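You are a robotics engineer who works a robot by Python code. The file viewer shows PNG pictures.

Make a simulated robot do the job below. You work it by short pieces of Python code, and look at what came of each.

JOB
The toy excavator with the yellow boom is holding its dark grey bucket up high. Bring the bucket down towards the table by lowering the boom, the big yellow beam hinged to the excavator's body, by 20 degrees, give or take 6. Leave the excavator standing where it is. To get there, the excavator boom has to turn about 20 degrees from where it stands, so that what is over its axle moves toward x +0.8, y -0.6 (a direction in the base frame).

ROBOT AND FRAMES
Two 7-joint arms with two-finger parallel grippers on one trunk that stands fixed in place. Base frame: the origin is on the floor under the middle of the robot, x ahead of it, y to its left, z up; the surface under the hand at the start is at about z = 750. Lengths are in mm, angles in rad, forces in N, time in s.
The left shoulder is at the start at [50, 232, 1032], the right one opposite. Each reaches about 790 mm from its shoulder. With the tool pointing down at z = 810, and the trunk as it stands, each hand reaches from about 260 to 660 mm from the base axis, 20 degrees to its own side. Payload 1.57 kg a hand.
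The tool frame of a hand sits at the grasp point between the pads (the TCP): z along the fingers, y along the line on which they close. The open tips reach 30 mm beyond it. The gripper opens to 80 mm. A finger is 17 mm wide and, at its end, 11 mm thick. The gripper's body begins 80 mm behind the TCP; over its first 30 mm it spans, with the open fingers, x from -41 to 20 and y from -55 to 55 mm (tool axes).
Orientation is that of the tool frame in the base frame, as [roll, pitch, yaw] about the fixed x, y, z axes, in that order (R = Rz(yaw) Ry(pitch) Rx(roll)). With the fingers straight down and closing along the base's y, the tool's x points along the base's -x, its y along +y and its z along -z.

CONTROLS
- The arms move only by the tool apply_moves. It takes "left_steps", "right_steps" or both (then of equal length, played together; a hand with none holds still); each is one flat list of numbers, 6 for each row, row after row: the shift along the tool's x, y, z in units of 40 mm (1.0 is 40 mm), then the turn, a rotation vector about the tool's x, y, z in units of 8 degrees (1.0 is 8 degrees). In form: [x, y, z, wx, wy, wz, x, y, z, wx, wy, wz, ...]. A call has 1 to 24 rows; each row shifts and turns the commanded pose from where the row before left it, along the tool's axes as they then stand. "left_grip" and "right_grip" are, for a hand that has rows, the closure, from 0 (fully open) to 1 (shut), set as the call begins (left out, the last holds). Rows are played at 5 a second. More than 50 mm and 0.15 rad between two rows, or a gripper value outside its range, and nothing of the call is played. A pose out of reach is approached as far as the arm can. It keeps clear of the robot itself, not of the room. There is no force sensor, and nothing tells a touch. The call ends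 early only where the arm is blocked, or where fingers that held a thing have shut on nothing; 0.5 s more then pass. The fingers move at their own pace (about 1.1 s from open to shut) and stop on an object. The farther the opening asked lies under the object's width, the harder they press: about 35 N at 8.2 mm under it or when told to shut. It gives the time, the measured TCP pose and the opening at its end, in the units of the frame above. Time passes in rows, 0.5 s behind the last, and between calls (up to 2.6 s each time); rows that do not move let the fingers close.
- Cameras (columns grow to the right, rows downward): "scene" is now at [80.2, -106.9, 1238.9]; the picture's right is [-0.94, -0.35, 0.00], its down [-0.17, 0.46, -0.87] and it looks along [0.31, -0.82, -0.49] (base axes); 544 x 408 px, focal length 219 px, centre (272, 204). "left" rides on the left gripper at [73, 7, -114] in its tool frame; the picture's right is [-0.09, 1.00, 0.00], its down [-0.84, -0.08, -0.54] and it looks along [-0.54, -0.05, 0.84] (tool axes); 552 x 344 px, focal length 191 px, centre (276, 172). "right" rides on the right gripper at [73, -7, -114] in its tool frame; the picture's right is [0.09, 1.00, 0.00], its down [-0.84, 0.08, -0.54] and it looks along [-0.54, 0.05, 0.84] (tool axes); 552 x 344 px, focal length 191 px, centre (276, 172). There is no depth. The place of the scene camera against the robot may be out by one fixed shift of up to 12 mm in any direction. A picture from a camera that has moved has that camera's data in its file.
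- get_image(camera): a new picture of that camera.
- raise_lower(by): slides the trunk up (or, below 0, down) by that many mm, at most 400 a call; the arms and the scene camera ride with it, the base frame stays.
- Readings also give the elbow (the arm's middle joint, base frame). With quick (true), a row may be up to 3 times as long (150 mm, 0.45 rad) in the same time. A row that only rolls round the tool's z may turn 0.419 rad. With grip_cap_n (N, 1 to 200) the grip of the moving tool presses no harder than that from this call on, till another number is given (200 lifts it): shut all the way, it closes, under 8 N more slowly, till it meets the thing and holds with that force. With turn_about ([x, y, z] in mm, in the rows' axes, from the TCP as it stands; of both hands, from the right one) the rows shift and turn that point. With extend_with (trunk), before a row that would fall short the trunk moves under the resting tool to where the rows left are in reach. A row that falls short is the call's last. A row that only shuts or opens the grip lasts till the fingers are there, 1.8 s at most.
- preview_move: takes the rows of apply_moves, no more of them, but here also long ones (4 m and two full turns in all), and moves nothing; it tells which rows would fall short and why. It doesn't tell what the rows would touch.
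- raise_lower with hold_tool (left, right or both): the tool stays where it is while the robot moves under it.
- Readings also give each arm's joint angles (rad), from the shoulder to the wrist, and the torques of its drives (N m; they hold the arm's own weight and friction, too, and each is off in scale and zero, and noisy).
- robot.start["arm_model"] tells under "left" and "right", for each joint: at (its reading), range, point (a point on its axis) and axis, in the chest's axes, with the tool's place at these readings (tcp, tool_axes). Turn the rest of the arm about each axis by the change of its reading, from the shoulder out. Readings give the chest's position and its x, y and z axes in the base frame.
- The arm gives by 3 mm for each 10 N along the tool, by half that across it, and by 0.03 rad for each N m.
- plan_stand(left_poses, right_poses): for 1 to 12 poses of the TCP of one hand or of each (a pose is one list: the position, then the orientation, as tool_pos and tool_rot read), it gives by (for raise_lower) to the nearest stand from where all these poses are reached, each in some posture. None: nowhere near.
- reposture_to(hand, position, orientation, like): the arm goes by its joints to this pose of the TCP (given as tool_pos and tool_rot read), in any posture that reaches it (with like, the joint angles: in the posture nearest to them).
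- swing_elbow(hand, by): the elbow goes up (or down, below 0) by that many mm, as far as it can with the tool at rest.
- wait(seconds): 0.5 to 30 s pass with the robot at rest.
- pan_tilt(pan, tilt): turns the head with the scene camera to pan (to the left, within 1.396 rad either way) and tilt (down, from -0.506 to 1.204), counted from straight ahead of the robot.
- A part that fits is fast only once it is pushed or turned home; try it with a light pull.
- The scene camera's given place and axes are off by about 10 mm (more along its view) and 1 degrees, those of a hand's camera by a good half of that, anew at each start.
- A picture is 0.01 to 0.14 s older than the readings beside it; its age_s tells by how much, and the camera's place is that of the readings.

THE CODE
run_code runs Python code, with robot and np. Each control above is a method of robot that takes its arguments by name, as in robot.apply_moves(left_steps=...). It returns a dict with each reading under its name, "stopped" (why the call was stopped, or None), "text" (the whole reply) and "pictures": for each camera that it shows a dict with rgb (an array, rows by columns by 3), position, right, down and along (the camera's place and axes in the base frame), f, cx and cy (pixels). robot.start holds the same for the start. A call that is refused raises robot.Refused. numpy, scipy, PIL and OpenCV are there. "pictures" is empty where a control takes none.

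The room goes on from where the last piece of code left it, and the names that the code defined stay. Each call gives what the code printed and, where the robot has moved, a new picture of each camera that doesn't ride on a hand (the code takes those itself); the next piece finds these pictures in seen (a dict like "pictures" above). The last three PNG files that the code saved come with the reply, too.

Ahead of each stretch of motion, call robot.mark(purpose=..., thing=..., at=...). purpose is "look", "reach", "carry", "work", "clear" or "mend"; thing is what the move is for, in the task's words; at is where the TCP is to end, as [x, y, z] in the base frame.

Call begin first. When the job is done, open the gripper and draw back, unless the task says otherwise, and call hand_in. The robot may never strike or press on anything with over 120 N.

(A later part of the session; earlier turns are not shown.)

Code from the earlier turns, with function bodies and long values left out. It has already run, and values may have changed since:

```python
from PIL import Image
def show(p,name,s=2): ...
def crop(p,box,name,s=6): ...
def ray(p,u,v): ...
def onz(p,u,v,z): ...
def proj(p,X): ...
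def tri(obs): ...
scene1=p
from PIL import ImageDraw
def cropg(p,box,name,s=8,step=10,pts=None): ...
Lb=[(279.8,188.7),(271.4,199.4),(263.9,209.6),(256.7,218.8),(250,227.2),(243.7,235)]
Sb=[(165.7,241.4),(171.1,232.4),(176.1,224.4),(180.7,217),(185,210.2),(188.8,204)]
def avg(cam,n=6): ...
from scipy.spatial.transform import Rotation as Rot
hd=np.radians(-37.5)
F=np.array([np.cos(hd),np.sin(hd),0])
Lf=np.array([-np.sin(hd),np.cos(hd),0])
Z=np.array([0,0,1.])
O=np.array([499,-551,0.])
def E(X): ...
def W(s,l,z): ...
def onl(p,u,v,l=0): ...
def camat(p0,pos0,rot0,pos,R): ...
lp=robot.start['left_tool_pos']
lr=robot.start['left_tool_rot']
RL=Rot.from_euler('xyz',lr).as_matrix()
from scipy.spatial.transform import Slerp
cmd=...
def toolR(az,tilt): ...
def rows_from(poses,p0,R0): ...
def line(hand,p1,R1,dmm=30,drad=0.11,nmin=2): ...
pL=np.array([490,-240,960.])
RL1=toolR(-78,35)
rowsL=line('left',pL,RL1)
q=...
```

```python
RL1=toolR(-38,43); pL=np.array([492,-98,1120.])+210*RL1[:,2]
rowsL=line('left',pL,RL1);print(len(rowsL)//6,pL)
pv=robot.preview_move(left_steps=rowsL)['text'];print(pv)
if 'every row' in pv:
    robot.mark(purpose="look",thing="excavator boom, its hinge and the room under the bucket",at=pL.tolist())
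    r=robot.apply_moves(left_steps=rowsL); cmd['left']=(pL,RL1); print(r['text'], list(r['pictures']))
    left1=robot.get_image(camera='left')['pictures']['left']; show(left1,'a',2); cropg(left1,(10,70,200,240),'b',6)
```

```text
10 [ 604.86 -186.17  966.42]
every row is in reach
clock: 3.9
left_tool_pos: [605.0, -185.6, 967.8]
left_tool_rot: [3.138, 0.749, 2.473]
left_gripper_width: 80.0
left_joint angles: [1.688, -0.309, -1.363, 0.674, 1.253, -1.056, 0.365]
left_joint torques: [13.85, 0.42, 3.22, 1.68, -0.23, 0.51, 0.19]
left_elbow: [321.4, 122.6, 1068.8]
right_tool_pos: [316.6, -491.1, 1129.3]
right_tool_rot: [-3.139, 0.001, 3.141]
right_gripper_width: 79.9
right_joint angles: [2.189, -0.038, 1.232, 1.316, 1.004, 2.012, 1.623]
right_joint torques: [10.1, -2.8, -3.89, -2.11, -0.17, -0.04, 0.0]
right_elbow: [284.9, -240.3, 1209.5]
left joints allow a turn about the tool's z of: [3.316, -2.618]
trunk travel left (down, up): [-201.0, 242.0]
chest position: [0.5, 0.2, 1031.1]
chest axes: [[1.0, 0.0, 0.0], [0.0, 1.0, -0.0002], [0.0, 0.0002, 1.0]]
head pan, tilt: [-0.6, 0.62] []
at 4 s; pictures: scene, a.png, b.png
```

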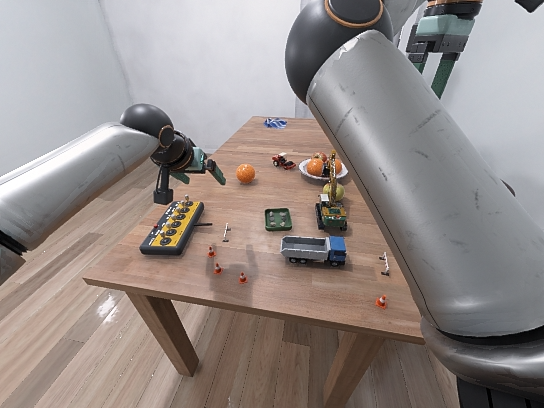

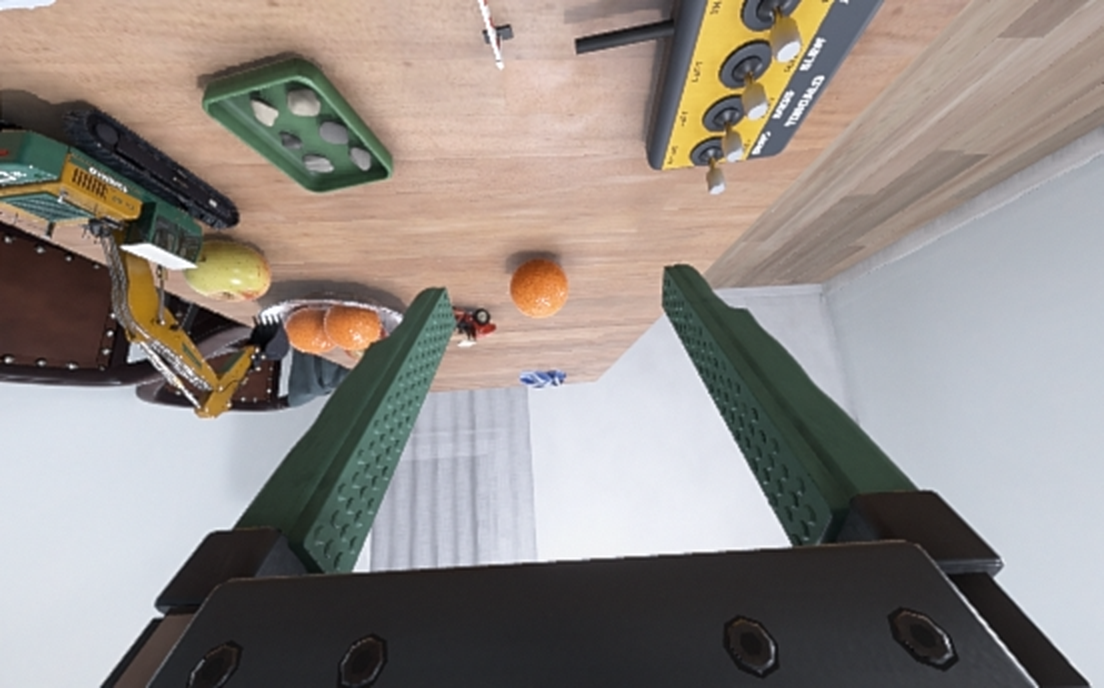

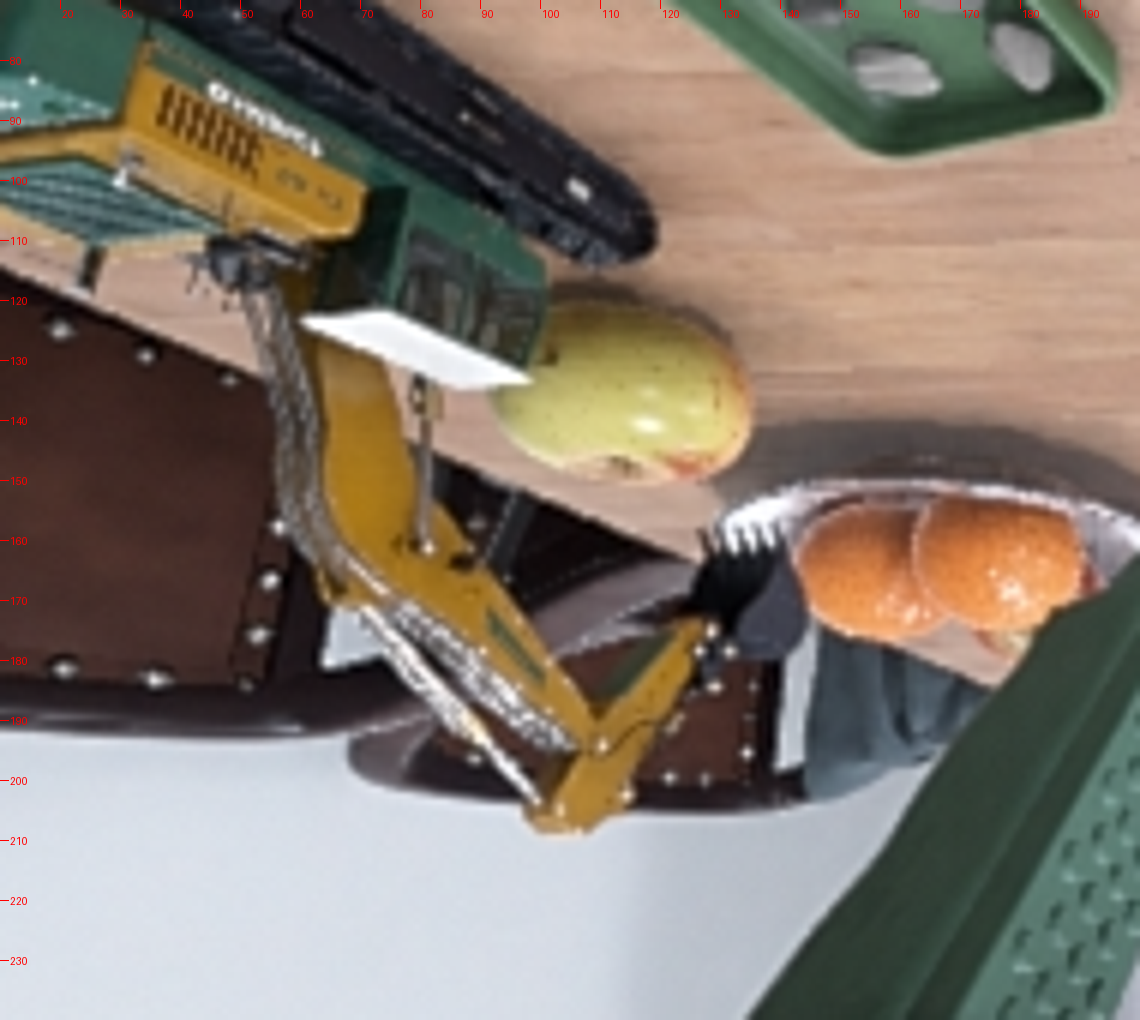

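```python
import cv2
scene2=seen['scene']
def T(name,obs):
    X,res=tri(obs);print(name,E(X),res);return X
T('top',[(left1,104,207.5),(right0,210.7,219.3)])
T('top3',[(left1,104,207.5),(right0,210.7,219.3),(scene1,333,151.5)])
T('teeth',[(left1,133,158.5),(right0,209,196.7)])
T('teeth3',[(left1,133,158.5),(right0,209,196.7),(scene1,327,177)])
T('knee lug',[(left1,66,168),(right0,232.8,185)])
T('knee lug3',[(left1,66,168),(right0,232.8,185),(scene1,333,179.5)])
T('lampL',[(left1,87,163.5),(right0,238.3,185.3)])
T('roof RL',[(left1,74,121.5),(right0,259,170.3)])
T('roof FL',[(left1,99,133.5),(right0,248.8,180)])
T('roof RR',[(left1,59.7,123),(right0,252.2,164.5)])
T('apple',[(left1,114,135),(right0,213.5,177),(scene1,333.5,192)])
T('orange1',[(left1,177,163.5),(right0,194.5,220),(scene1,315.5,167)])
def rect(p,name,l=8,s0=-100,s1=240,z0=735,z1=985,k=3.2,pts=None,polys=None):
    w=int((s1-s0)*k);h=int((z1-z0)*k)
    S,Zz=np.meshgrid(s0+(np.arange(w)+.5)/k,z1-(np.arange(h)+.5)/k)
    X=O+S[...,None]*F+l*Lf+Zz[...,None]*Z-p['position']
    d=X@p['along'];u=p['cx']+p['f']*(X@p['right'])/d-.5;v=p['cy']+p['f']*(X@p['down'])/d-.5
    a=cv2.remap(np.asarray(p['rgb']).astype(np.uint8),u.astype('f4'),v.astype('f4'),cv2.INTER_CUBIC)
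    im=Image.fromarray(a);dr=ImageDraw.Draw(im)
    for s in range(s0,s1,20):
        for z in range(740,z1,20):
            x=(s-s0)*k;y=(z1-z)*k;dr.ellipse([x-1,y-1,x+1,y+1],fill=(255,0,0))
        dr.text(((s-s0)*k,2),str(s),fill=(255,0,0))
    for z in range(740,z1,20): dr.text((2,(z1-z)*k),str(z),fill=(255,0,0))
    for s,z in (pts or []):
        x=(s-s0)*k;y=(z1-z)*k;dr.ellipse([x-4,y-4,x+4,y+4],outline=(0,255,255))
    for pl in (polys or []): dr.line([((s-s0)*k,(z1-z)*k) for s,z in pl],fill=(0,255,0))
    if name: im.save(name+'.png')
    return a
rect(left1,'a');cropg(left1,(40,100,150,215),'b',9)
```

```text
top [ 89.09  -5.11 954.45] [array([-0.6, -0.6]), array([-0.1,  0.7])]
top3 [ 89.35  -1.7  954.61] [array([ 1.2, -0.6]), array([1.2, 1.5]), array([1.6, 0.4])]
teeth [151.44 -12.65 831.23] [array([-0.4, -0.4]), array([-0.1,  0.4])]
teeth3 [151.32  -9.62 830.75] [array([ 0.8, -0.7]), array([0.9, 0.8]), array([ 1.3, -0.1])]
knee lug [ 19.76  -9.46 895.28] [array([1.9, 1.4]), array([ 0.4, -1.4])]
knee lug3 [ 19.72  -3.24 893.75] [array([5.5, 0.3]), array([ 2.7, -0.3]), array([ 2.9, -0.3])]
lampL [ 29.63   8.52 880.83] [array([-1.7, -1.3]), array([-0.3,  1.3])]
roof RL [-15.2   32.07 830.49] [array([1.6, 1.3]), array([ 0.3, -0.9])]
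roof FL [ 26.06  31.56 831.48] [array([1.2, 1. ]), array([ 0.2, -0.8])]
roof RR [-16.45   8.62 830.84] [array([1.4, 1. ]), array([ 0.2, -0.7])]
apple [117.27 -32.49 785.24] [array([1.3, 0.7]), array([ 0.6, -0.4]), array([0.6, 0.1])]
orange1 [294.16  15.15 803.13] [array([ 0.7, -0.6]), array([0.8, 0.4]), array([ 1.1, -0.3])]
at 4 s; pictures: a.png, b.png
```

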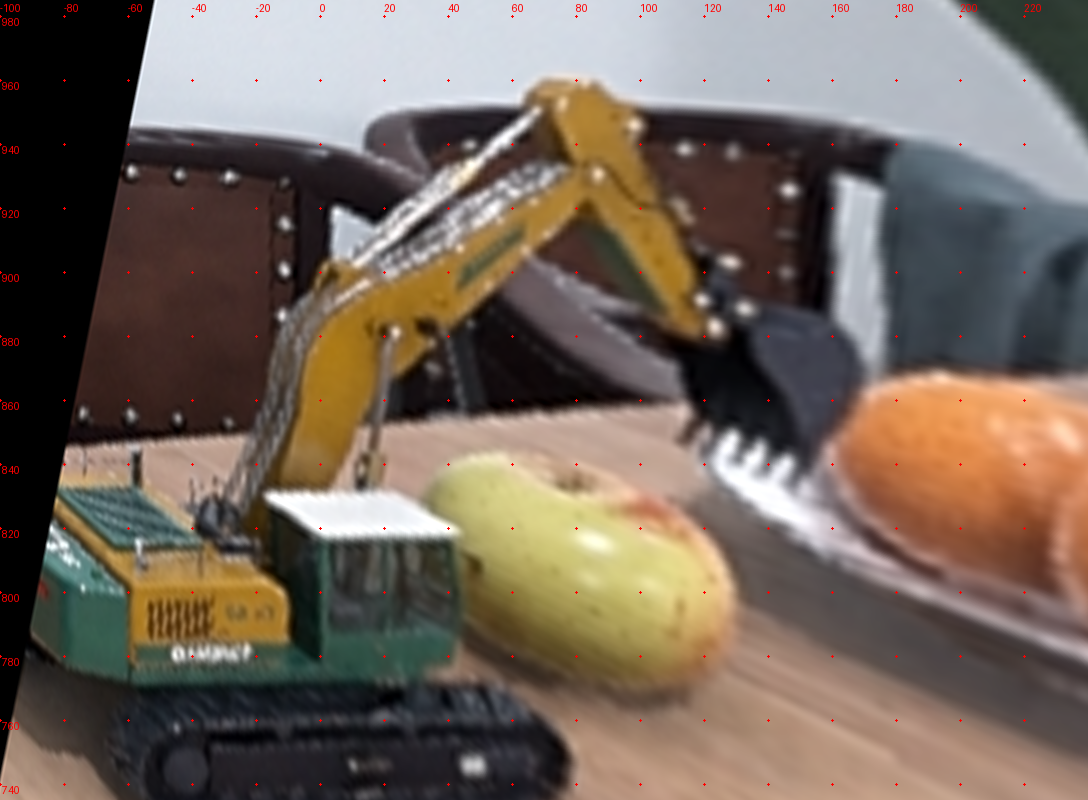

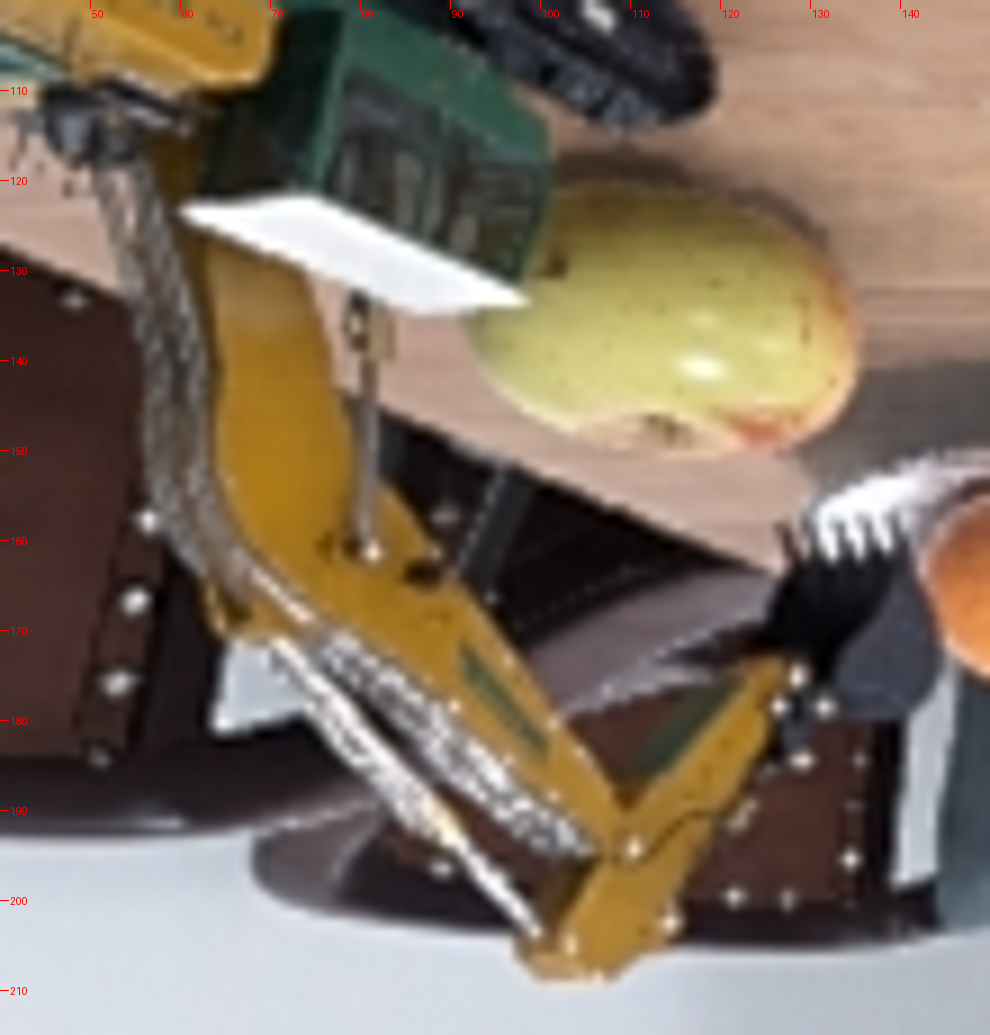

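```python
cropg(left1,(85,112,150,190),'a',14,5)
cropg(right0,(192,158,232,218),'b',18,5)
cropg(scene1,(312,158,352,208),'c',20,5)
```

```text
at 4 s; pictures: a.png, b.png, c.png
```

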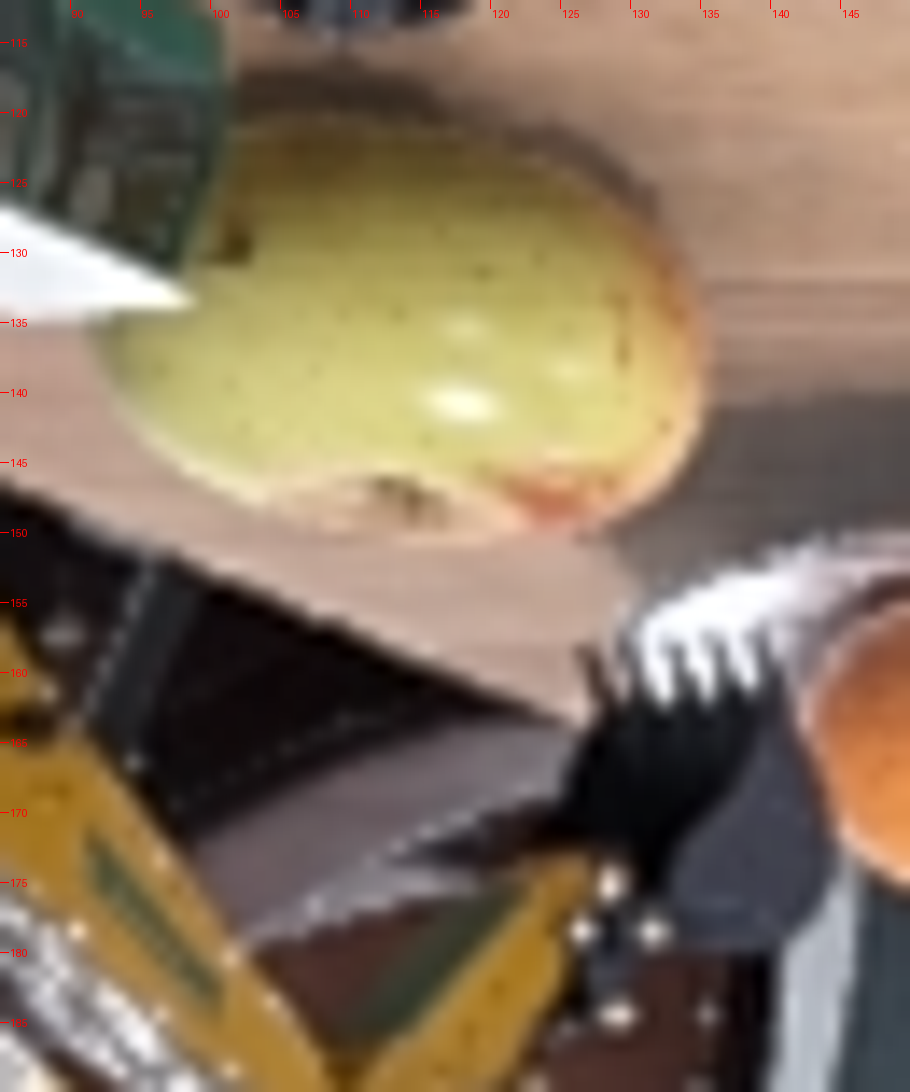

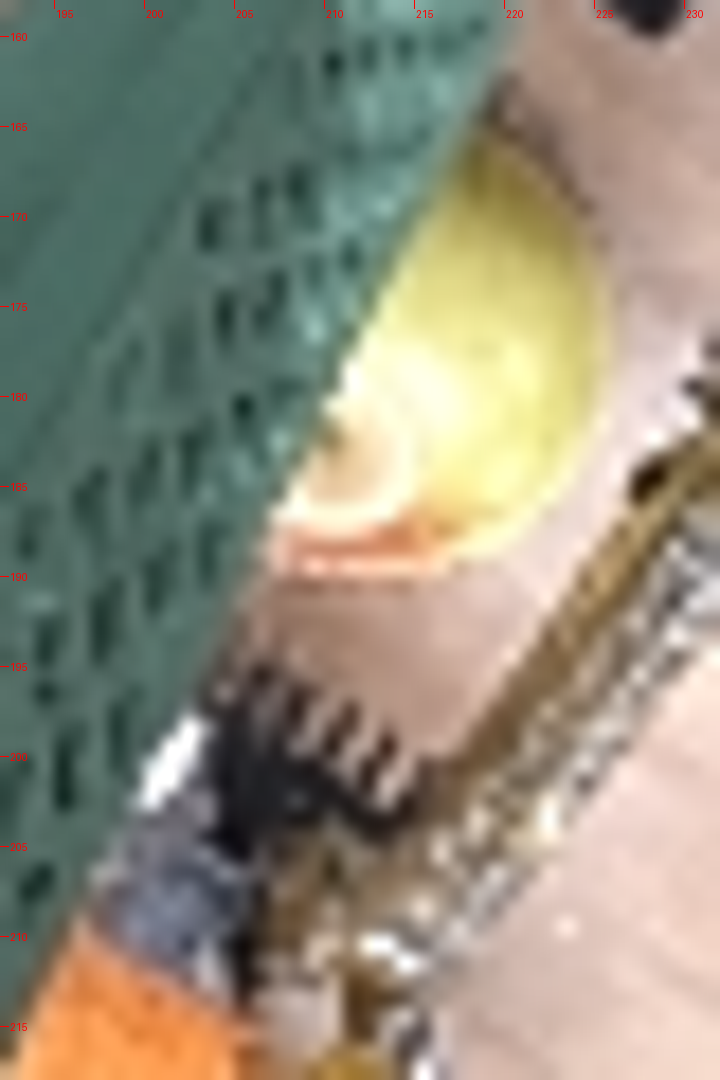

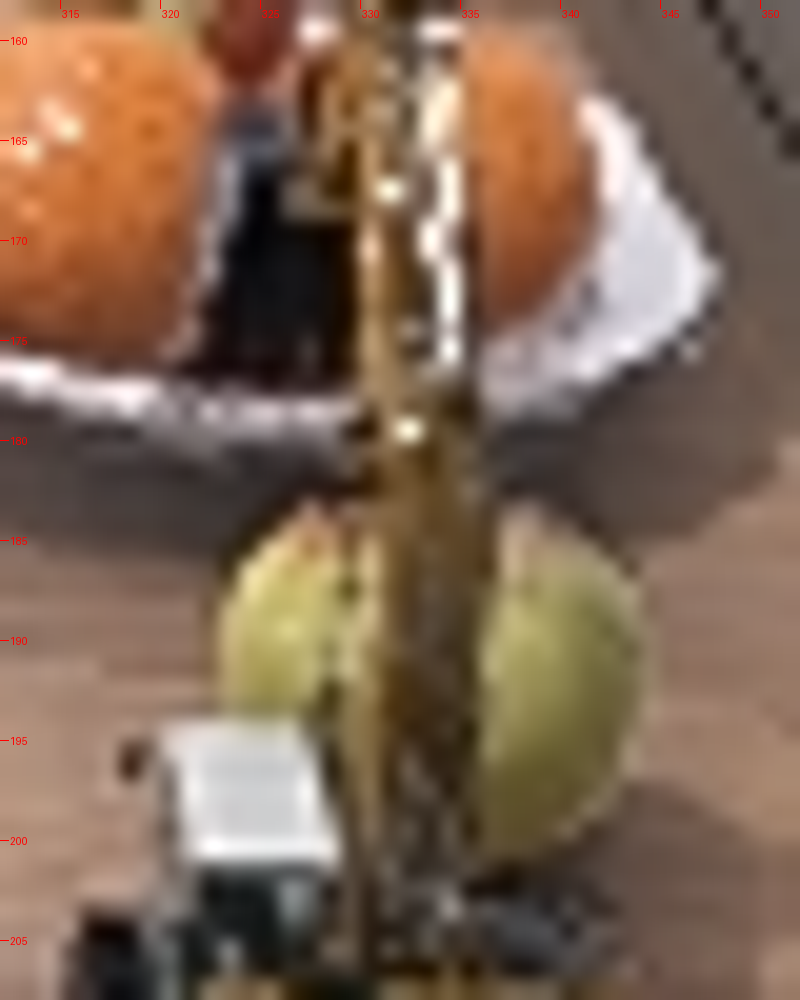

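```python
from scipy.optimize import least_squares
views={'l0':(left0,'L'),'l1':(left1,'L'),'r0':(right0,'R'),'s1':(scene1,'S')}
obs={
'T1':{'r0':(206.8,194.7),'l1':(126.5,158)},
'T2':{'r0':(209,195.8),'l1':(129.8,157.5)},
'T3':{'r0':(211.5,197),'l1':(133,157.3),'s1':(327,177.7)},
'T4':{'r0':(214,198.5),'l1':(136,157),'s1':(324.3,177.5)},
'T5':{'r0':(216,200),'l1':(139,157),'s1':(321.8,177.2)},
'top':{'r0':(210.7,219.3),'l1':(104,207.5),'s1':(333,151.5)},
'roofRL':{'r0':(259,170.3),'l0':(21.3,158),'s1':(320.8,201.3),'l1':(74,121.7)},
'roofFL':{'r0':(248.8,180),'l0':(22,174.8),'s1':(319.8,194),'l1':(99,133.5)},
'roofFR':{'l0':(6.3,169.3),'s1':(327,194),'l1':(86.5,135)},
'roofRR':{'r0':(252.2,164.5),'l0':(3.8,151.8),'s1':(329,201.3),'l1':(59.7,123)},
'hoodRL':{'r0':(271.3,152.7),'l0':(27.5,129.5),'l1':(29.5,90)},
'grRL':{'r0':(267,151),'l0':(14.3,127.5),'l1':(23.5,96.5)},
'mirror':{'r0':(250.2,179.2),'l0':(28.5,173),'l1':(101.7,129.5),'s1':(318.6,196)},
'lampL':{'r0':(238.3,185.3),'l1':(87,163.5)},
'stem':{'r0':(210.3,182.5),'l1':(114.5,148.3)},
'orange':{'s1':(245.5,173.5),'r0':(273.5,248),'l1':(269.5,144)},
'L1b':{'l0':Lb[0],'s1':Sb[0],'r0':(394.7,211.5)},
'L1t':{'l0':(280.2,199.2),'s1':(162,231.8),'r0':(400.6,219.8)},
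'L4b':{'l0':Lb[3],'s1':Sb[3],'l1':(373,33)},
'L6b':{'l0':Lb[5],'s1':Sb[5],'l1':(354.5,77)},
'L6t':{'l0':(242.1,246.3),'s1':(186.6,195.4),'l1':(358,94.5)},
'ant':{'l0':(222.3,194),'s1':(212.2,224.2),'l1':(288,23)},
}
def adj(p,d):
    B=np.stack([p['right'],p['down'],p['along']],1); q=dict(p)
    q['position']=p['position']+B@d[:3]; B2=B@Rot.from_rotvec(d[3:6]).as_matrix()
    q['right'],q['down'],q['along']=B2.T; return q
def bundle(verbose=True):
    names=list(obs); vn=list(views); cn=['L','R','S']
    X0=np.concatenate([tri([(views[v][0],*uv) for v,uv in obs[n].items()])[0] for n in names])
    nv=len(vn)
    def cams(x):
        return {v:adj(adj(views[v][0],x[6*cn.index(views[v][1]):][:6]),x[18+6*i:][:6]) for i,v in enumerate(vn)}
    def f(x):
        C=cams(x);P=x[18+6*nv:].reshape(-1,3);r=[]
        for n,X in zip(names,P):
            for v,uv in obs[n].items(): r+=list((proj(C[v],X)-uv)/0.5)
        r+=list(x[:6]/([3.5]*3+[.006]*3))+list(x[6:12]/([3.5]*3+[.006]*3))+list(x[12:18]/([7,7,10]+[.011]*3))
        for i in range(nv): r+=list(x[18+6*i:][:6]/([.8]*3+[.003]*3))
        return np.array(r)
    s=least_squares(f,np.r_[np.zeros(18+6*nv),X0],loss='soft_l1',x_scale='jac')
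    C=cams(s.x);P=dict(zip(names,s.x[18+6*nv:].reshape(-1,3)))
    if verbose:
        print('mount',s.x[:18].reshape(3,6)*[1,1,1,57.3,57.3,57.3])
        for n in names: print(n,E(P[n]),{v:np.round(proj(C[v],P[n])-uv,1).tolist() for v,uv in obs[n].items()})
    return C,P
C,P=bundle()
ap={'l1':[(105,120.5),(115,121),(125,124),(132,129.5),(135.5,137),(134,144),(128,149),(116,151),(103,148),(95,143),(91.5,137)],
    'r0':[(219,165.5),(223,169.5),(225.7,176),(224.5,183),(221,187.5),(215,190),(209,190)],
    's1':[(323,191),(324.5,185.5),(328,183),(338,183),(342.5,186),(344.5,191),(343,197),(338,201)]}
def fa(x):
    r=[]
    for v,l in ap.items():
        for uv in l:
            o,d=ray(C[v],*uv);S=np.array([1,1,x[3]/x[4]]);w=(x[:3]-o)*S;d=d*S;d/=np.linalg.norm(d);r.append(np.linalg.norm(np.cross(w,d))-x[3])
    return r
s=least_squares(fa,[577,-650,784,37,35]);print(E(s.x[:3]),s.x[3:],np.round(s.fun,1)); apple=s.x
```

```text
mount [[-0.3   0.47 10.55  0.22 -0.03  0.23]
 [ 1.12  1.33 -1.91  0.09  0.07 -0.25]
 [ 0.8   6.43  0.77  0.31  0.07  0.08]]
T1 [149.3  -19.52 828.81] {'r0': [0.1, -0.4], 'l1': [0.1, 0.2]}
T2 [150.18 -12.21 827.69] {'r0': [0.0, -0.2], 'l1': [0.1, 0.1]}
T3 [150.15  -4.67 827.22] {'r0': [-0.1, -0.1], 'l1': [-0.1, -0.1], 's1': [-0.6, -0.4]}
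T4 [149.46   3.78 827.66] {'r0': [-0.0, -0.1], 'l1': [-0.0, -0.1], 's1': [-0.2, -0.3]}
T5 [149.7   11.49 828.29] {'r0': [0.1, 0.0], 'l1': [0.1, -0.1], 's1': [0.3, -0.2]}
top [ 93.75  -1.01 950.5 ] {'r0': [0.0, 0.5], 'l1': [-0.1, -0.1], 's1': [0.3, 0.3]}
roofRL [-12.44  36.12 827.47] {'r0': [0.2, -0.2], 'l0': [-0.0, 0.2], 's1': [0.4, -0.0], 'l1': [0.0, -0.1]}
roofFL [ 28.87  35.29 828.24] {'r0': [0.1, -0.4], 'l0': [-0.0, -0.1], 's1': [0.0, 0.1], 'l1': [0.2, 0.2]}
roofFR [ 28.08  12.46 828.87] {'l0': [-0.1, -0.2], 's1': [-0.2, 0.2], 'l1': [0.1, 0.1]}
roofRR [-12.6   11.9  827.68] {'r0': [-0.2, 0.1], 'l0': [0.2, -0.1], 's1': [-0.1, 0.2], 'l1': [-0.1, 0.3]}
hoodRL [-64.85  31.27 809.39] {'r0': [0.3, -0.1], 'l0': [-0.2, -0.4], 'l1': [0.3, 0.0]}
grRL [-61.23  17.98 814.7 ] {'r0': [-0.3, 0.3], 'l0': [0.1, 0.5], 'l1': [-0.2, -0.2]}
mirror [ 28.94  38.51 820.51] {'r0': [-0.0, -0.6], 'l0': [0.1, 0.3], 'l1': [-0.1, 0.1], 's1': [-0.0, -0.0]}
lampL [ 34.95  14.84 879.29] {'r0': [-0.1, 3.2], 'l1': [-0.2, -0.3]}
stem [124.82 -30.24 810.95] {'r0': [-0.1, 0.8], 'l1': [-0.2, -0.3]}
orange [239.   318.48 789.44] {'s1': [0.1, -0.1], 'r0': [0.0, 0.1], 'l1': [-0.0, -0.1]}
L1b [-174.31  477.88  788.81] {'l0': [0.0, -0.0], 's1': [0.0, 0.0], 'r0': [0.0, 0.0]}
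L1t [-174.22  478.04  824.3 ] {'l0': [-0.0, 0.1], 's1': [-0.0, 0.0], 'r0': [0.0, -0.1]}
L4b [-63.11 480.94 786.32] {'l0': [0.1, -0.3], 's1': [-0.0, -0.1], 'l1': [-0.0, 0.1]}
L6b [ 11.62 482.07 785.41] {'l0': [-0.0, 0.2], 's1': [0.1, -0.3], 'l1': [-0.0, -0.2]}
L6t [ 18.78 485.36 813.79] {'l0': [-0.1, -0.1], 's1': [0.2, 0.2], 'l1': [0.2, 0.1]}
ant [-78.63 377.99 772.64] {'l0': [0.2, -0.1], 's1': [-0.3, 0.3], 'l1': [-0.1, 0.2]}
[125.43 -34.36 780.77] [40.56 34.54] [ 0.4 -0.6  0.  -0.5 -1.  -0.8 -0.6 -1.1 -0.7  0.4 -0.2 -0.1 -1.2 -0.8
  0.3  1.7  1.7  1.9 -1.7  0.9  0.4 -0.9 -0.1 -0.5  0.6  2.5]
at 4 s; pictures: none, as the robot has not moved
```

```python
rect(C['l1'],'a',l=4)
print('table edge',[E(onz(C['r0'],*q,748)) for q in [(222,70),(150,147),(25,282)]])
print('barrier',[E(onz(C['r0'],*q,760)) for q in [(255,68),(275,52)]])
print('track R',[E(onz(C['r0'],*q,762)) for q in [(252.3,125),(224,156),(228.5,160)]])
print('step R',[E(onz(C['r0'],*q,800)) for q in [(232.5,156),(237.5,160.5),(241,148)]])
print('pin?',[E(onl(C['r0'],244.5,157,l)) for l in(-12,-14,-16)])
print('lampR',[E(onz(C['r0'],228,184.8,z)) for z in(875,880)])
print('bowl near',[E(onz(C['s1'],*q,z)) for q in[(328,179.5),(347.5,172)] for z in(785,)])
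print('chair arm',[E(onz(C['r0'],*q,z)) for q in[(137,58),(105,183)] for z in(680,800)])
def seg(a,b,r,n=12): return [(np.array(a)+(np.array(b)-np.array(a))*t,r) for t in np.linspace(0,1,n)]
EX=seg((-8,-3,795),(15,-3,878),15)+seg((15,-3,878),(92,-3,928),13)+seg((15,-3,897),(88,-3,950),5)+seg((90,-3,950),(130,-3,880),11)
EX+=seg((18,-16,790),(25,-16,878),4)+seg((18,10,790),(25,10,878),4)+seg((36,-17,880),(36,11,880),5)
for l in(-14,-4,6): EX+=seg((150,l,834),(165,l,865),8)+seg((165,l,865),(135,l,880),8)
for l in np.linspace(-38,32,6): EX+=seg((-85,l,805),(-15,l,805),10)+seg((-15,l,795),(22,l,795),8)
for l in(15,33): EX+=seg((-10,l,824),(26,l,824),5)
for l in(-40,36): EX+=seg((-62,l,760),(50,l,760),13)
EXp=np.array([W(*a) for a,r in EX]);EXr=np.array([r for a,r in EX])
def boxes(w): return {'fL':([-8.5,w/2,-80],[8.5,w/2+14,30]),'fR':([-8.5,-w/2-14,-80],[8.5,-w/2,30]),'body':([-41,-55,-110],[20,55,-80]),'wrist':([-48,-48,-250],[48,48,-110]),'cam':([50,-32,-150],[105,20,-100])}
def clear(p,R,w=80,pts=None,rr=None):
    pts=EXp if pts is None else pts; rr=EXr if rr is None else rr
    q=(pts-p)@R
    return {k:round(float((np.linalg.norm(np.maximum(np.maximum(np.array(a)-q,q-np.array(b)),0),axis=1)-rr).min()),1) for k,(a,b) in boxes(w).items()}
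Ac=W(125.4,-34.4,784)
for az,t in [(40,45),(45,45),(45,50),(42,48)]:
    R=toolR(-37.5+az,t);g=Ac-34*R[:,2]
    print(az,t,E(g),'wrist dist',np.linalg.norm(g-210*R[:,2]-[50,-232,1032]))
    for b in(0,30,60,100): print('  ',b,clear(g-b*R[:,2],R))
    pre=g-100*R[:,2]
    rows=line('right',pre,R)+[0,0,1.25,0,0,0]*2
    print(robot.preview_move(right_steps=rows)['text'])
```

```text
table edge [array([-119.53, -176.12,  748.  ]), array([ 184.97, -214.99,  748.  ]), array([1327.29, -356.9 ,  748.  ])]
barrier [array([-176.33, -122.79,  760.  ]), array([-229.28, -110.78,  760.  ])]
track R [array([-71.05, -44.1 , 762.  ]), array([ 55.2 , -45.32, 762.  ]), array([ 57.12, -28.25, 762.  ])]
step R [array([ 17.02, -34.16, 800.  ]), array([ 18.91, -16.31, 800.  ]), array([-16.88, -32.01, 800.  ])]
pin? [array([ -8.67, -12.  , 812.15]), array([-13.22, -14.  , 820.87]), array([-17.77, -16.  , 829.59])]
lampR [array([ 46.09,  -8.39, 875.  ]), array([ 42.3 ,  -9.78, 880.  ])]
bowl near [array([211.07, -26.49, 785.  ]), array([ 283.47, -122.05,  785.  ])]
chair arm [array([  22.24, -358.84,  680.  ]), array([ -32.31, -306.45,  800.  ]), array([ 497.17, -288.41,  680.  ]), array([ 341.98, -250.94,  800.  ])]
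40 45 [106.98 -49.85 808.04] wrist dist 562.9197596046836
   0 {'fL': 20.3, 'fR': 55.5, 'body': 10.6, 'wrist': 30.4, 'cam': 69.2}
   30 {'fL': 20.3, 'fR': 58.9, 'body': 28.5, 'wrist': 54.5, 'cam': 88.3}
   60 {'fL': 20.3, 'fR': 73.6, 'body': 53.0, 'wrist': 81.0, 'cam': 111.1}
   100 {'fL': 20.3, 'fR': 94.3, 'body': 89.3, 'wrist': 118.9, 'cam': 141.7}
every row is in reach
45 45 [108.4  -51.4  808.04] wrist dist 575.2711686472189
   0 {'fL': 26.8, 'fR': 53.7, 'body': 16.9, 'wrist': 36.6, 'cam': 80.1}
   30 {'fL': 26.8, 'fR': 57.2, 'body': 35.5, 'wrist': 61.6, 'cam': 98.8}
   60 {'fL': 26.8, 'fR': 72.1, 'body': 60.6, 'wrist': 87.7, 'cam': 121.8}
   100 {'fL': 26.8, 'fR': 94.1, 'body': 96.3, 'wrist': 125.1, 'cam': 154.4}
every row is in reach
45 50 [106.98 -52.82 805.85] wrist dist 570.3196207465141
   0 {'fL': 27.8, 'fR': 54.4, 'body': 19.4, 'wrist': 43.8, 'cam': 77.7}
   30 {'fL': 27.8, 'fR': 59.7, 'body': 42.1, 'wrist': 69.4, 'cam': 95.6}
   60 {'fL': 27.8, 'fR': 76.0, 'body': 67.9, 'wrist': 95.4, 'cam': 118.0}
   100 {'fL': 30.8, 'fR': 101.0, 'body': 103.3, 'wrist': 132.4, 'cam': 149.8}
every row is in reach
42 48 [106.62 -51.31 806.75] wrist dist 564.1609053287425
   0 {'fL': 24.1, 'fR': 55.2, 'body': 14.9, 'wrist': 36.9, 'cam': 72.0}
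   30 {'fL': 24.1, 'fR': 59.7, 'body': 35.1, 'wrist': 62.0, 'cam': 90.3}
   60 {'fL': 24.1, 'fR': 75.3, 'body': 60.3, 'wrist': 88.0, 'cam': 113.0}
   100 {'fL': 25.0, 'fR': 98.4, 'body': 95.9, 'wrist': 125.4, 'cam': 143.8}
every row is in reach
at 4 s; pictures: scene, a.png
```

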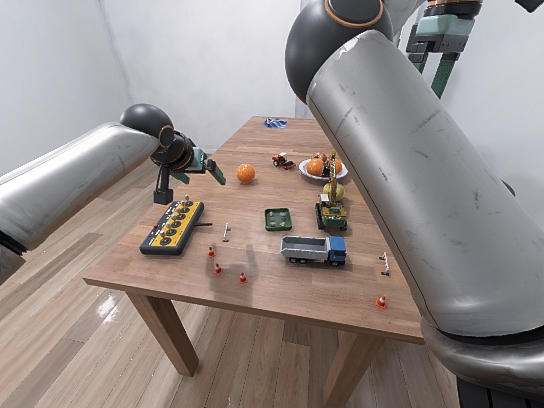

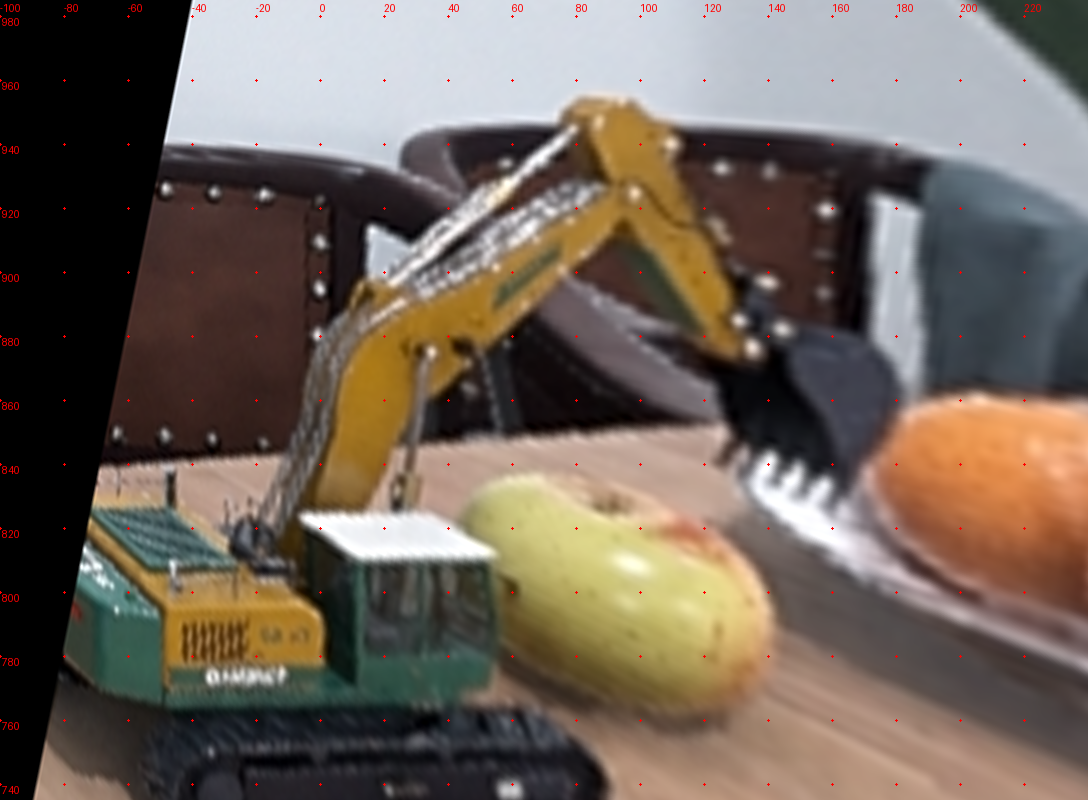

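```python
RA=toolR(-37.5+43,48);gA=Ac-34*RA[:,2];pre=gA-105*RA[:,2]
def poses_of(hand,rows):
    p,R=cmd[hand];out=[]
    for r in np.array(rows).reshape(-1,6):
        p=p+R@r[:3]*40;R=R@Rot.from_rotvec(r[3:]*np.radians(8)).as_matrix();out.append((p,R))
    return out
rows=line('right',pre,RA)
print([min(clear(p,R).values()) for p,R in poses_of('right',rows)])
def go(rows,**k):
    end=poses_of('right',rows)[-1]
    r=robot.apply_moves(right_steps=rows,**k);cmd['right']=end
    Rm=Rot.from_euler('xyz',r['right_tool_rot']).as_matrix()
    print('stopped',r['stopped'],'cmd',E(end[0]),'meas',E(r['right_tool_pos']),'rot err',np.degrees(Rot.from_matrix(end[1].T@Rm).as_rotvec()),'w',r['right_gripper_width'])
    print(r['right_joint angles'],r['right_joint torques'],'elbow',r['right_elbow'],'chest',r['chest position'])
    return r
def pic(c): return robot.get_image(camera=c)['pictures'][c]
robot.mark(purpose="reach",thing="apple that lies in the bucket's way down",at=pre.tolist())
r=go(rows); rd1=r
right1=pic('right');left2=pic('left');show(right1,'a',2);show(left2,'b',2)
```

```text
[252.7, 231.4, 206.4, 179.3, 152.4, 123.7, 92.2, 65.0, 41.8, 27.4, 24.8, 27.8]
stopped None cmd [  49.85 -104.85  877.01] meas [  50.56 -105.15  877.5 ] rot err [ 0.15 -0.07  0.17] w 79.9
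[1.979, 0.614, 2.059, 1.04, 1.754, 1.276, 1.307] [10.81, -5.6, -2.89, -2.96, 0.59, 0.02, -0.04] elbow [265.2, -418.1, 1112.7] chest [0.5, 0.2, 1031.1]
at 7 s; pictures: scene, a.png, b.png
```

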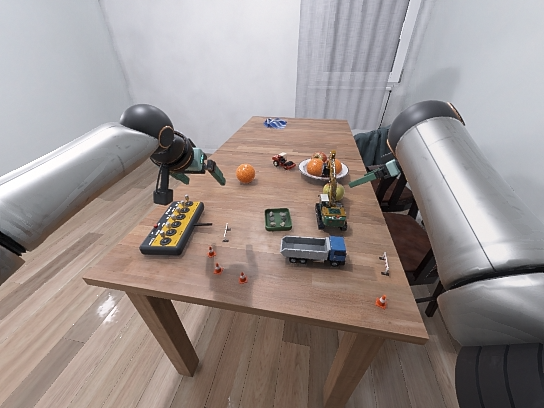

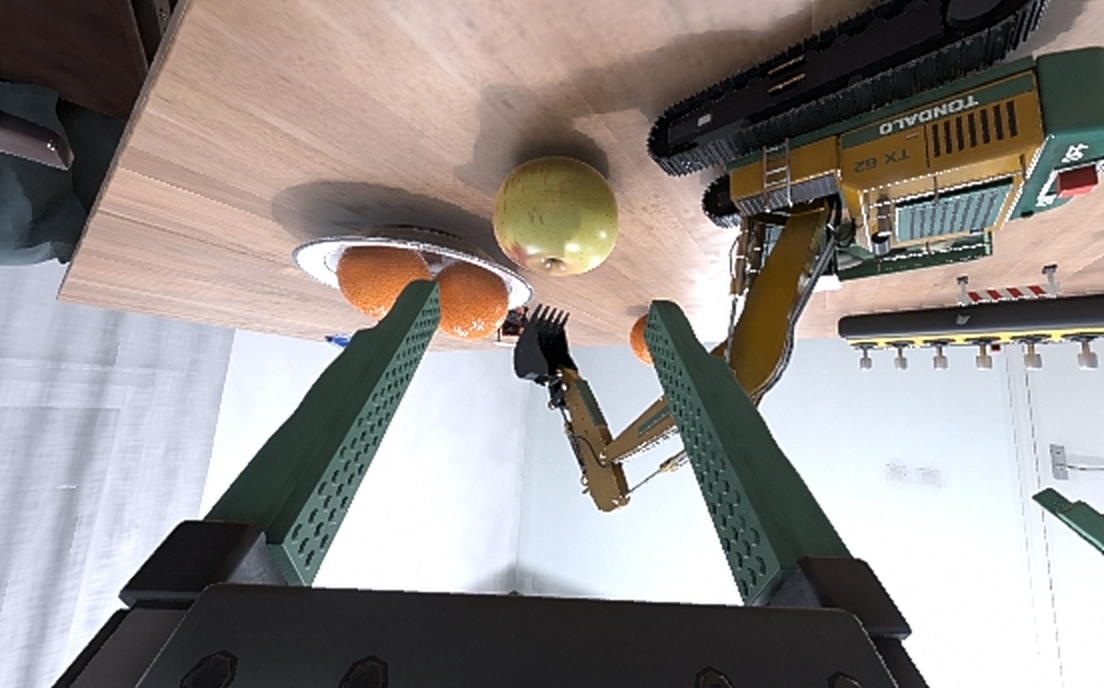

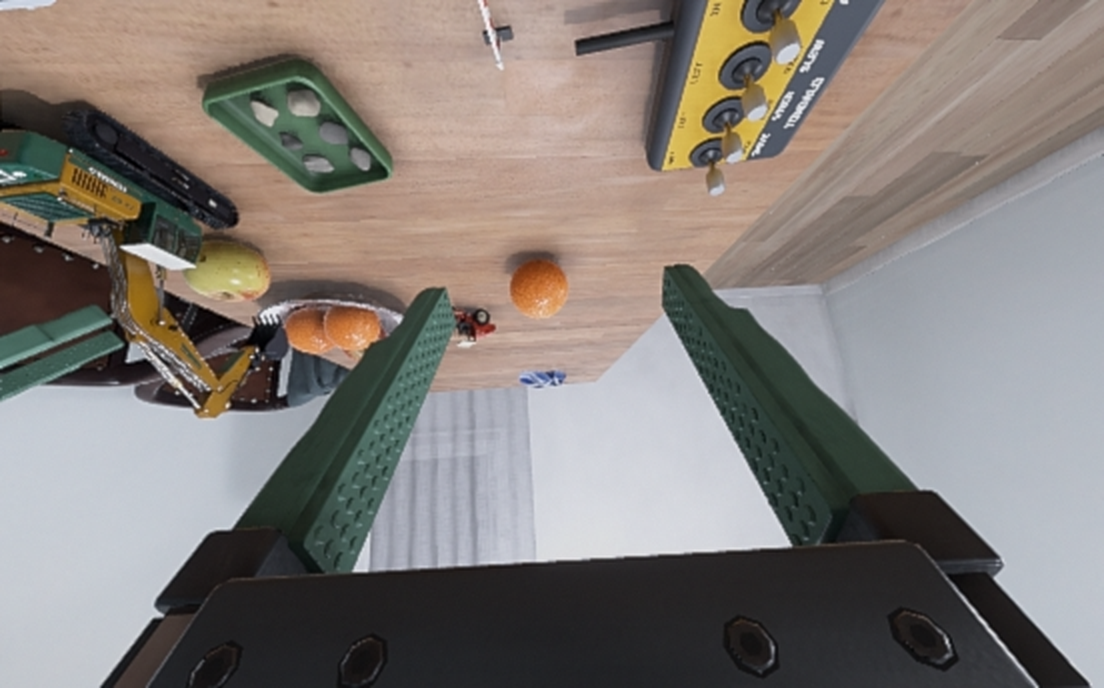

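```python
cropg(right1,(235,68,320,200),'a',8,10)
cropg(right1,(350,60,460,165),'b',10,10)
cropg(right1,(255,170,350,265),'c',10,10)
```

```text
at 7 s; pictures: a.png, b.png, c.png
```

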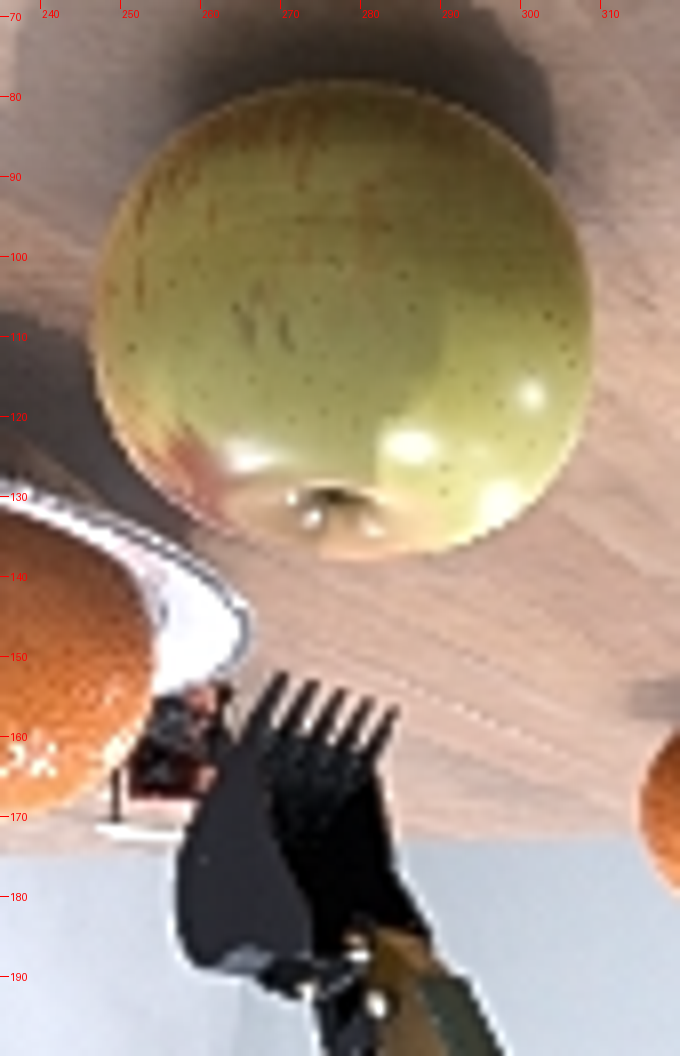

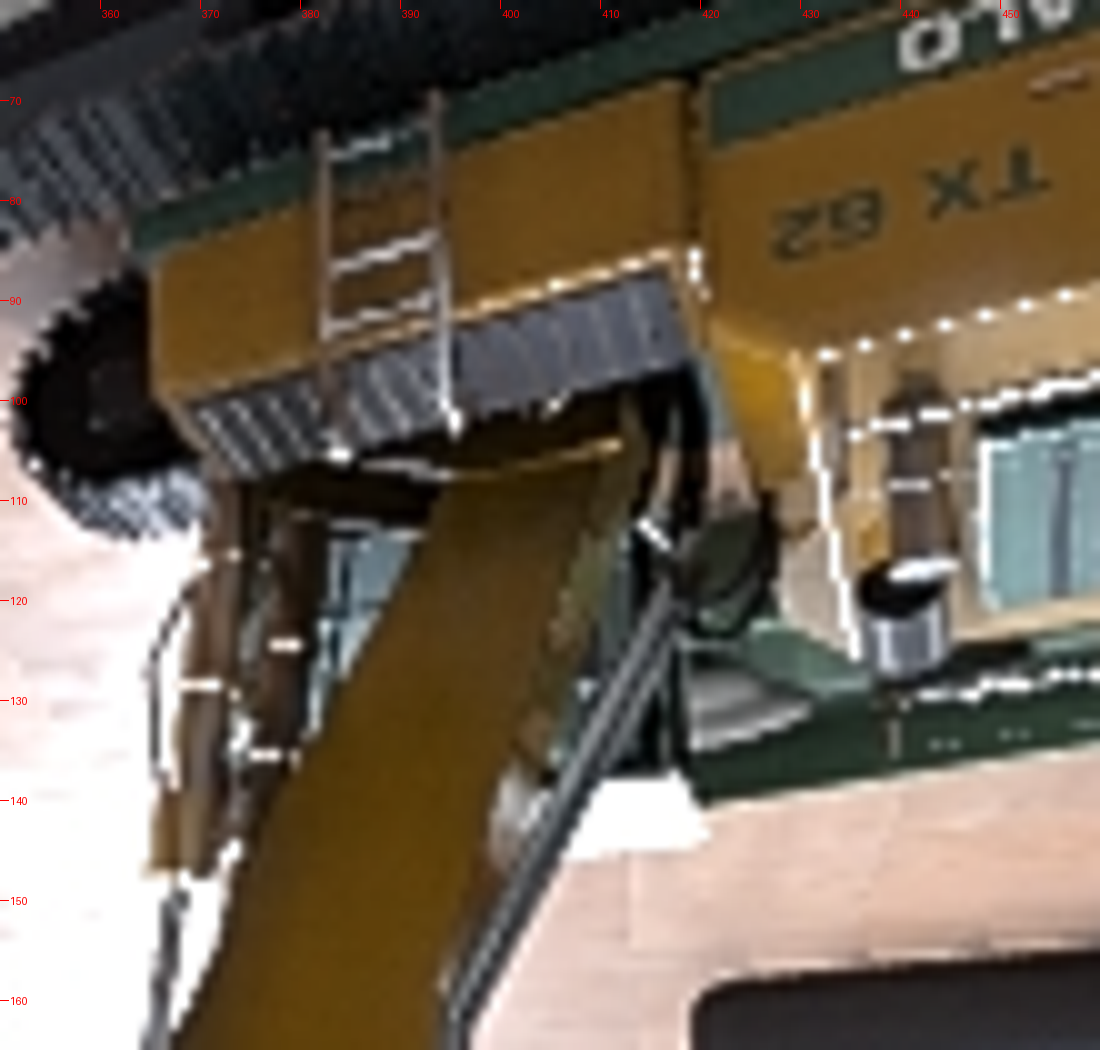

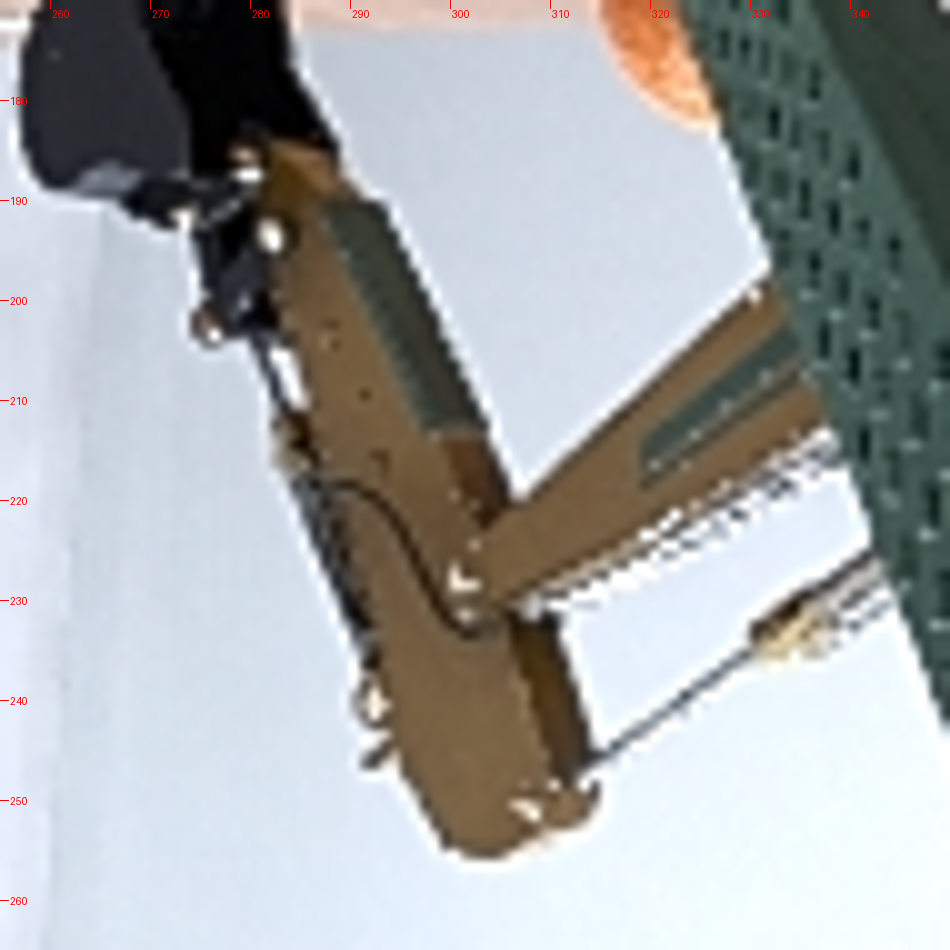

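```python
cropg(right1,(190,128,350,178),'a',7,10)
cropg(right1,(415,20,552,195),'b',6,10)
cropg(left2,(0,135,90,205),'c',10,10)
```

```text
at 7 s; pictures: a.png, b.png, c.png
```

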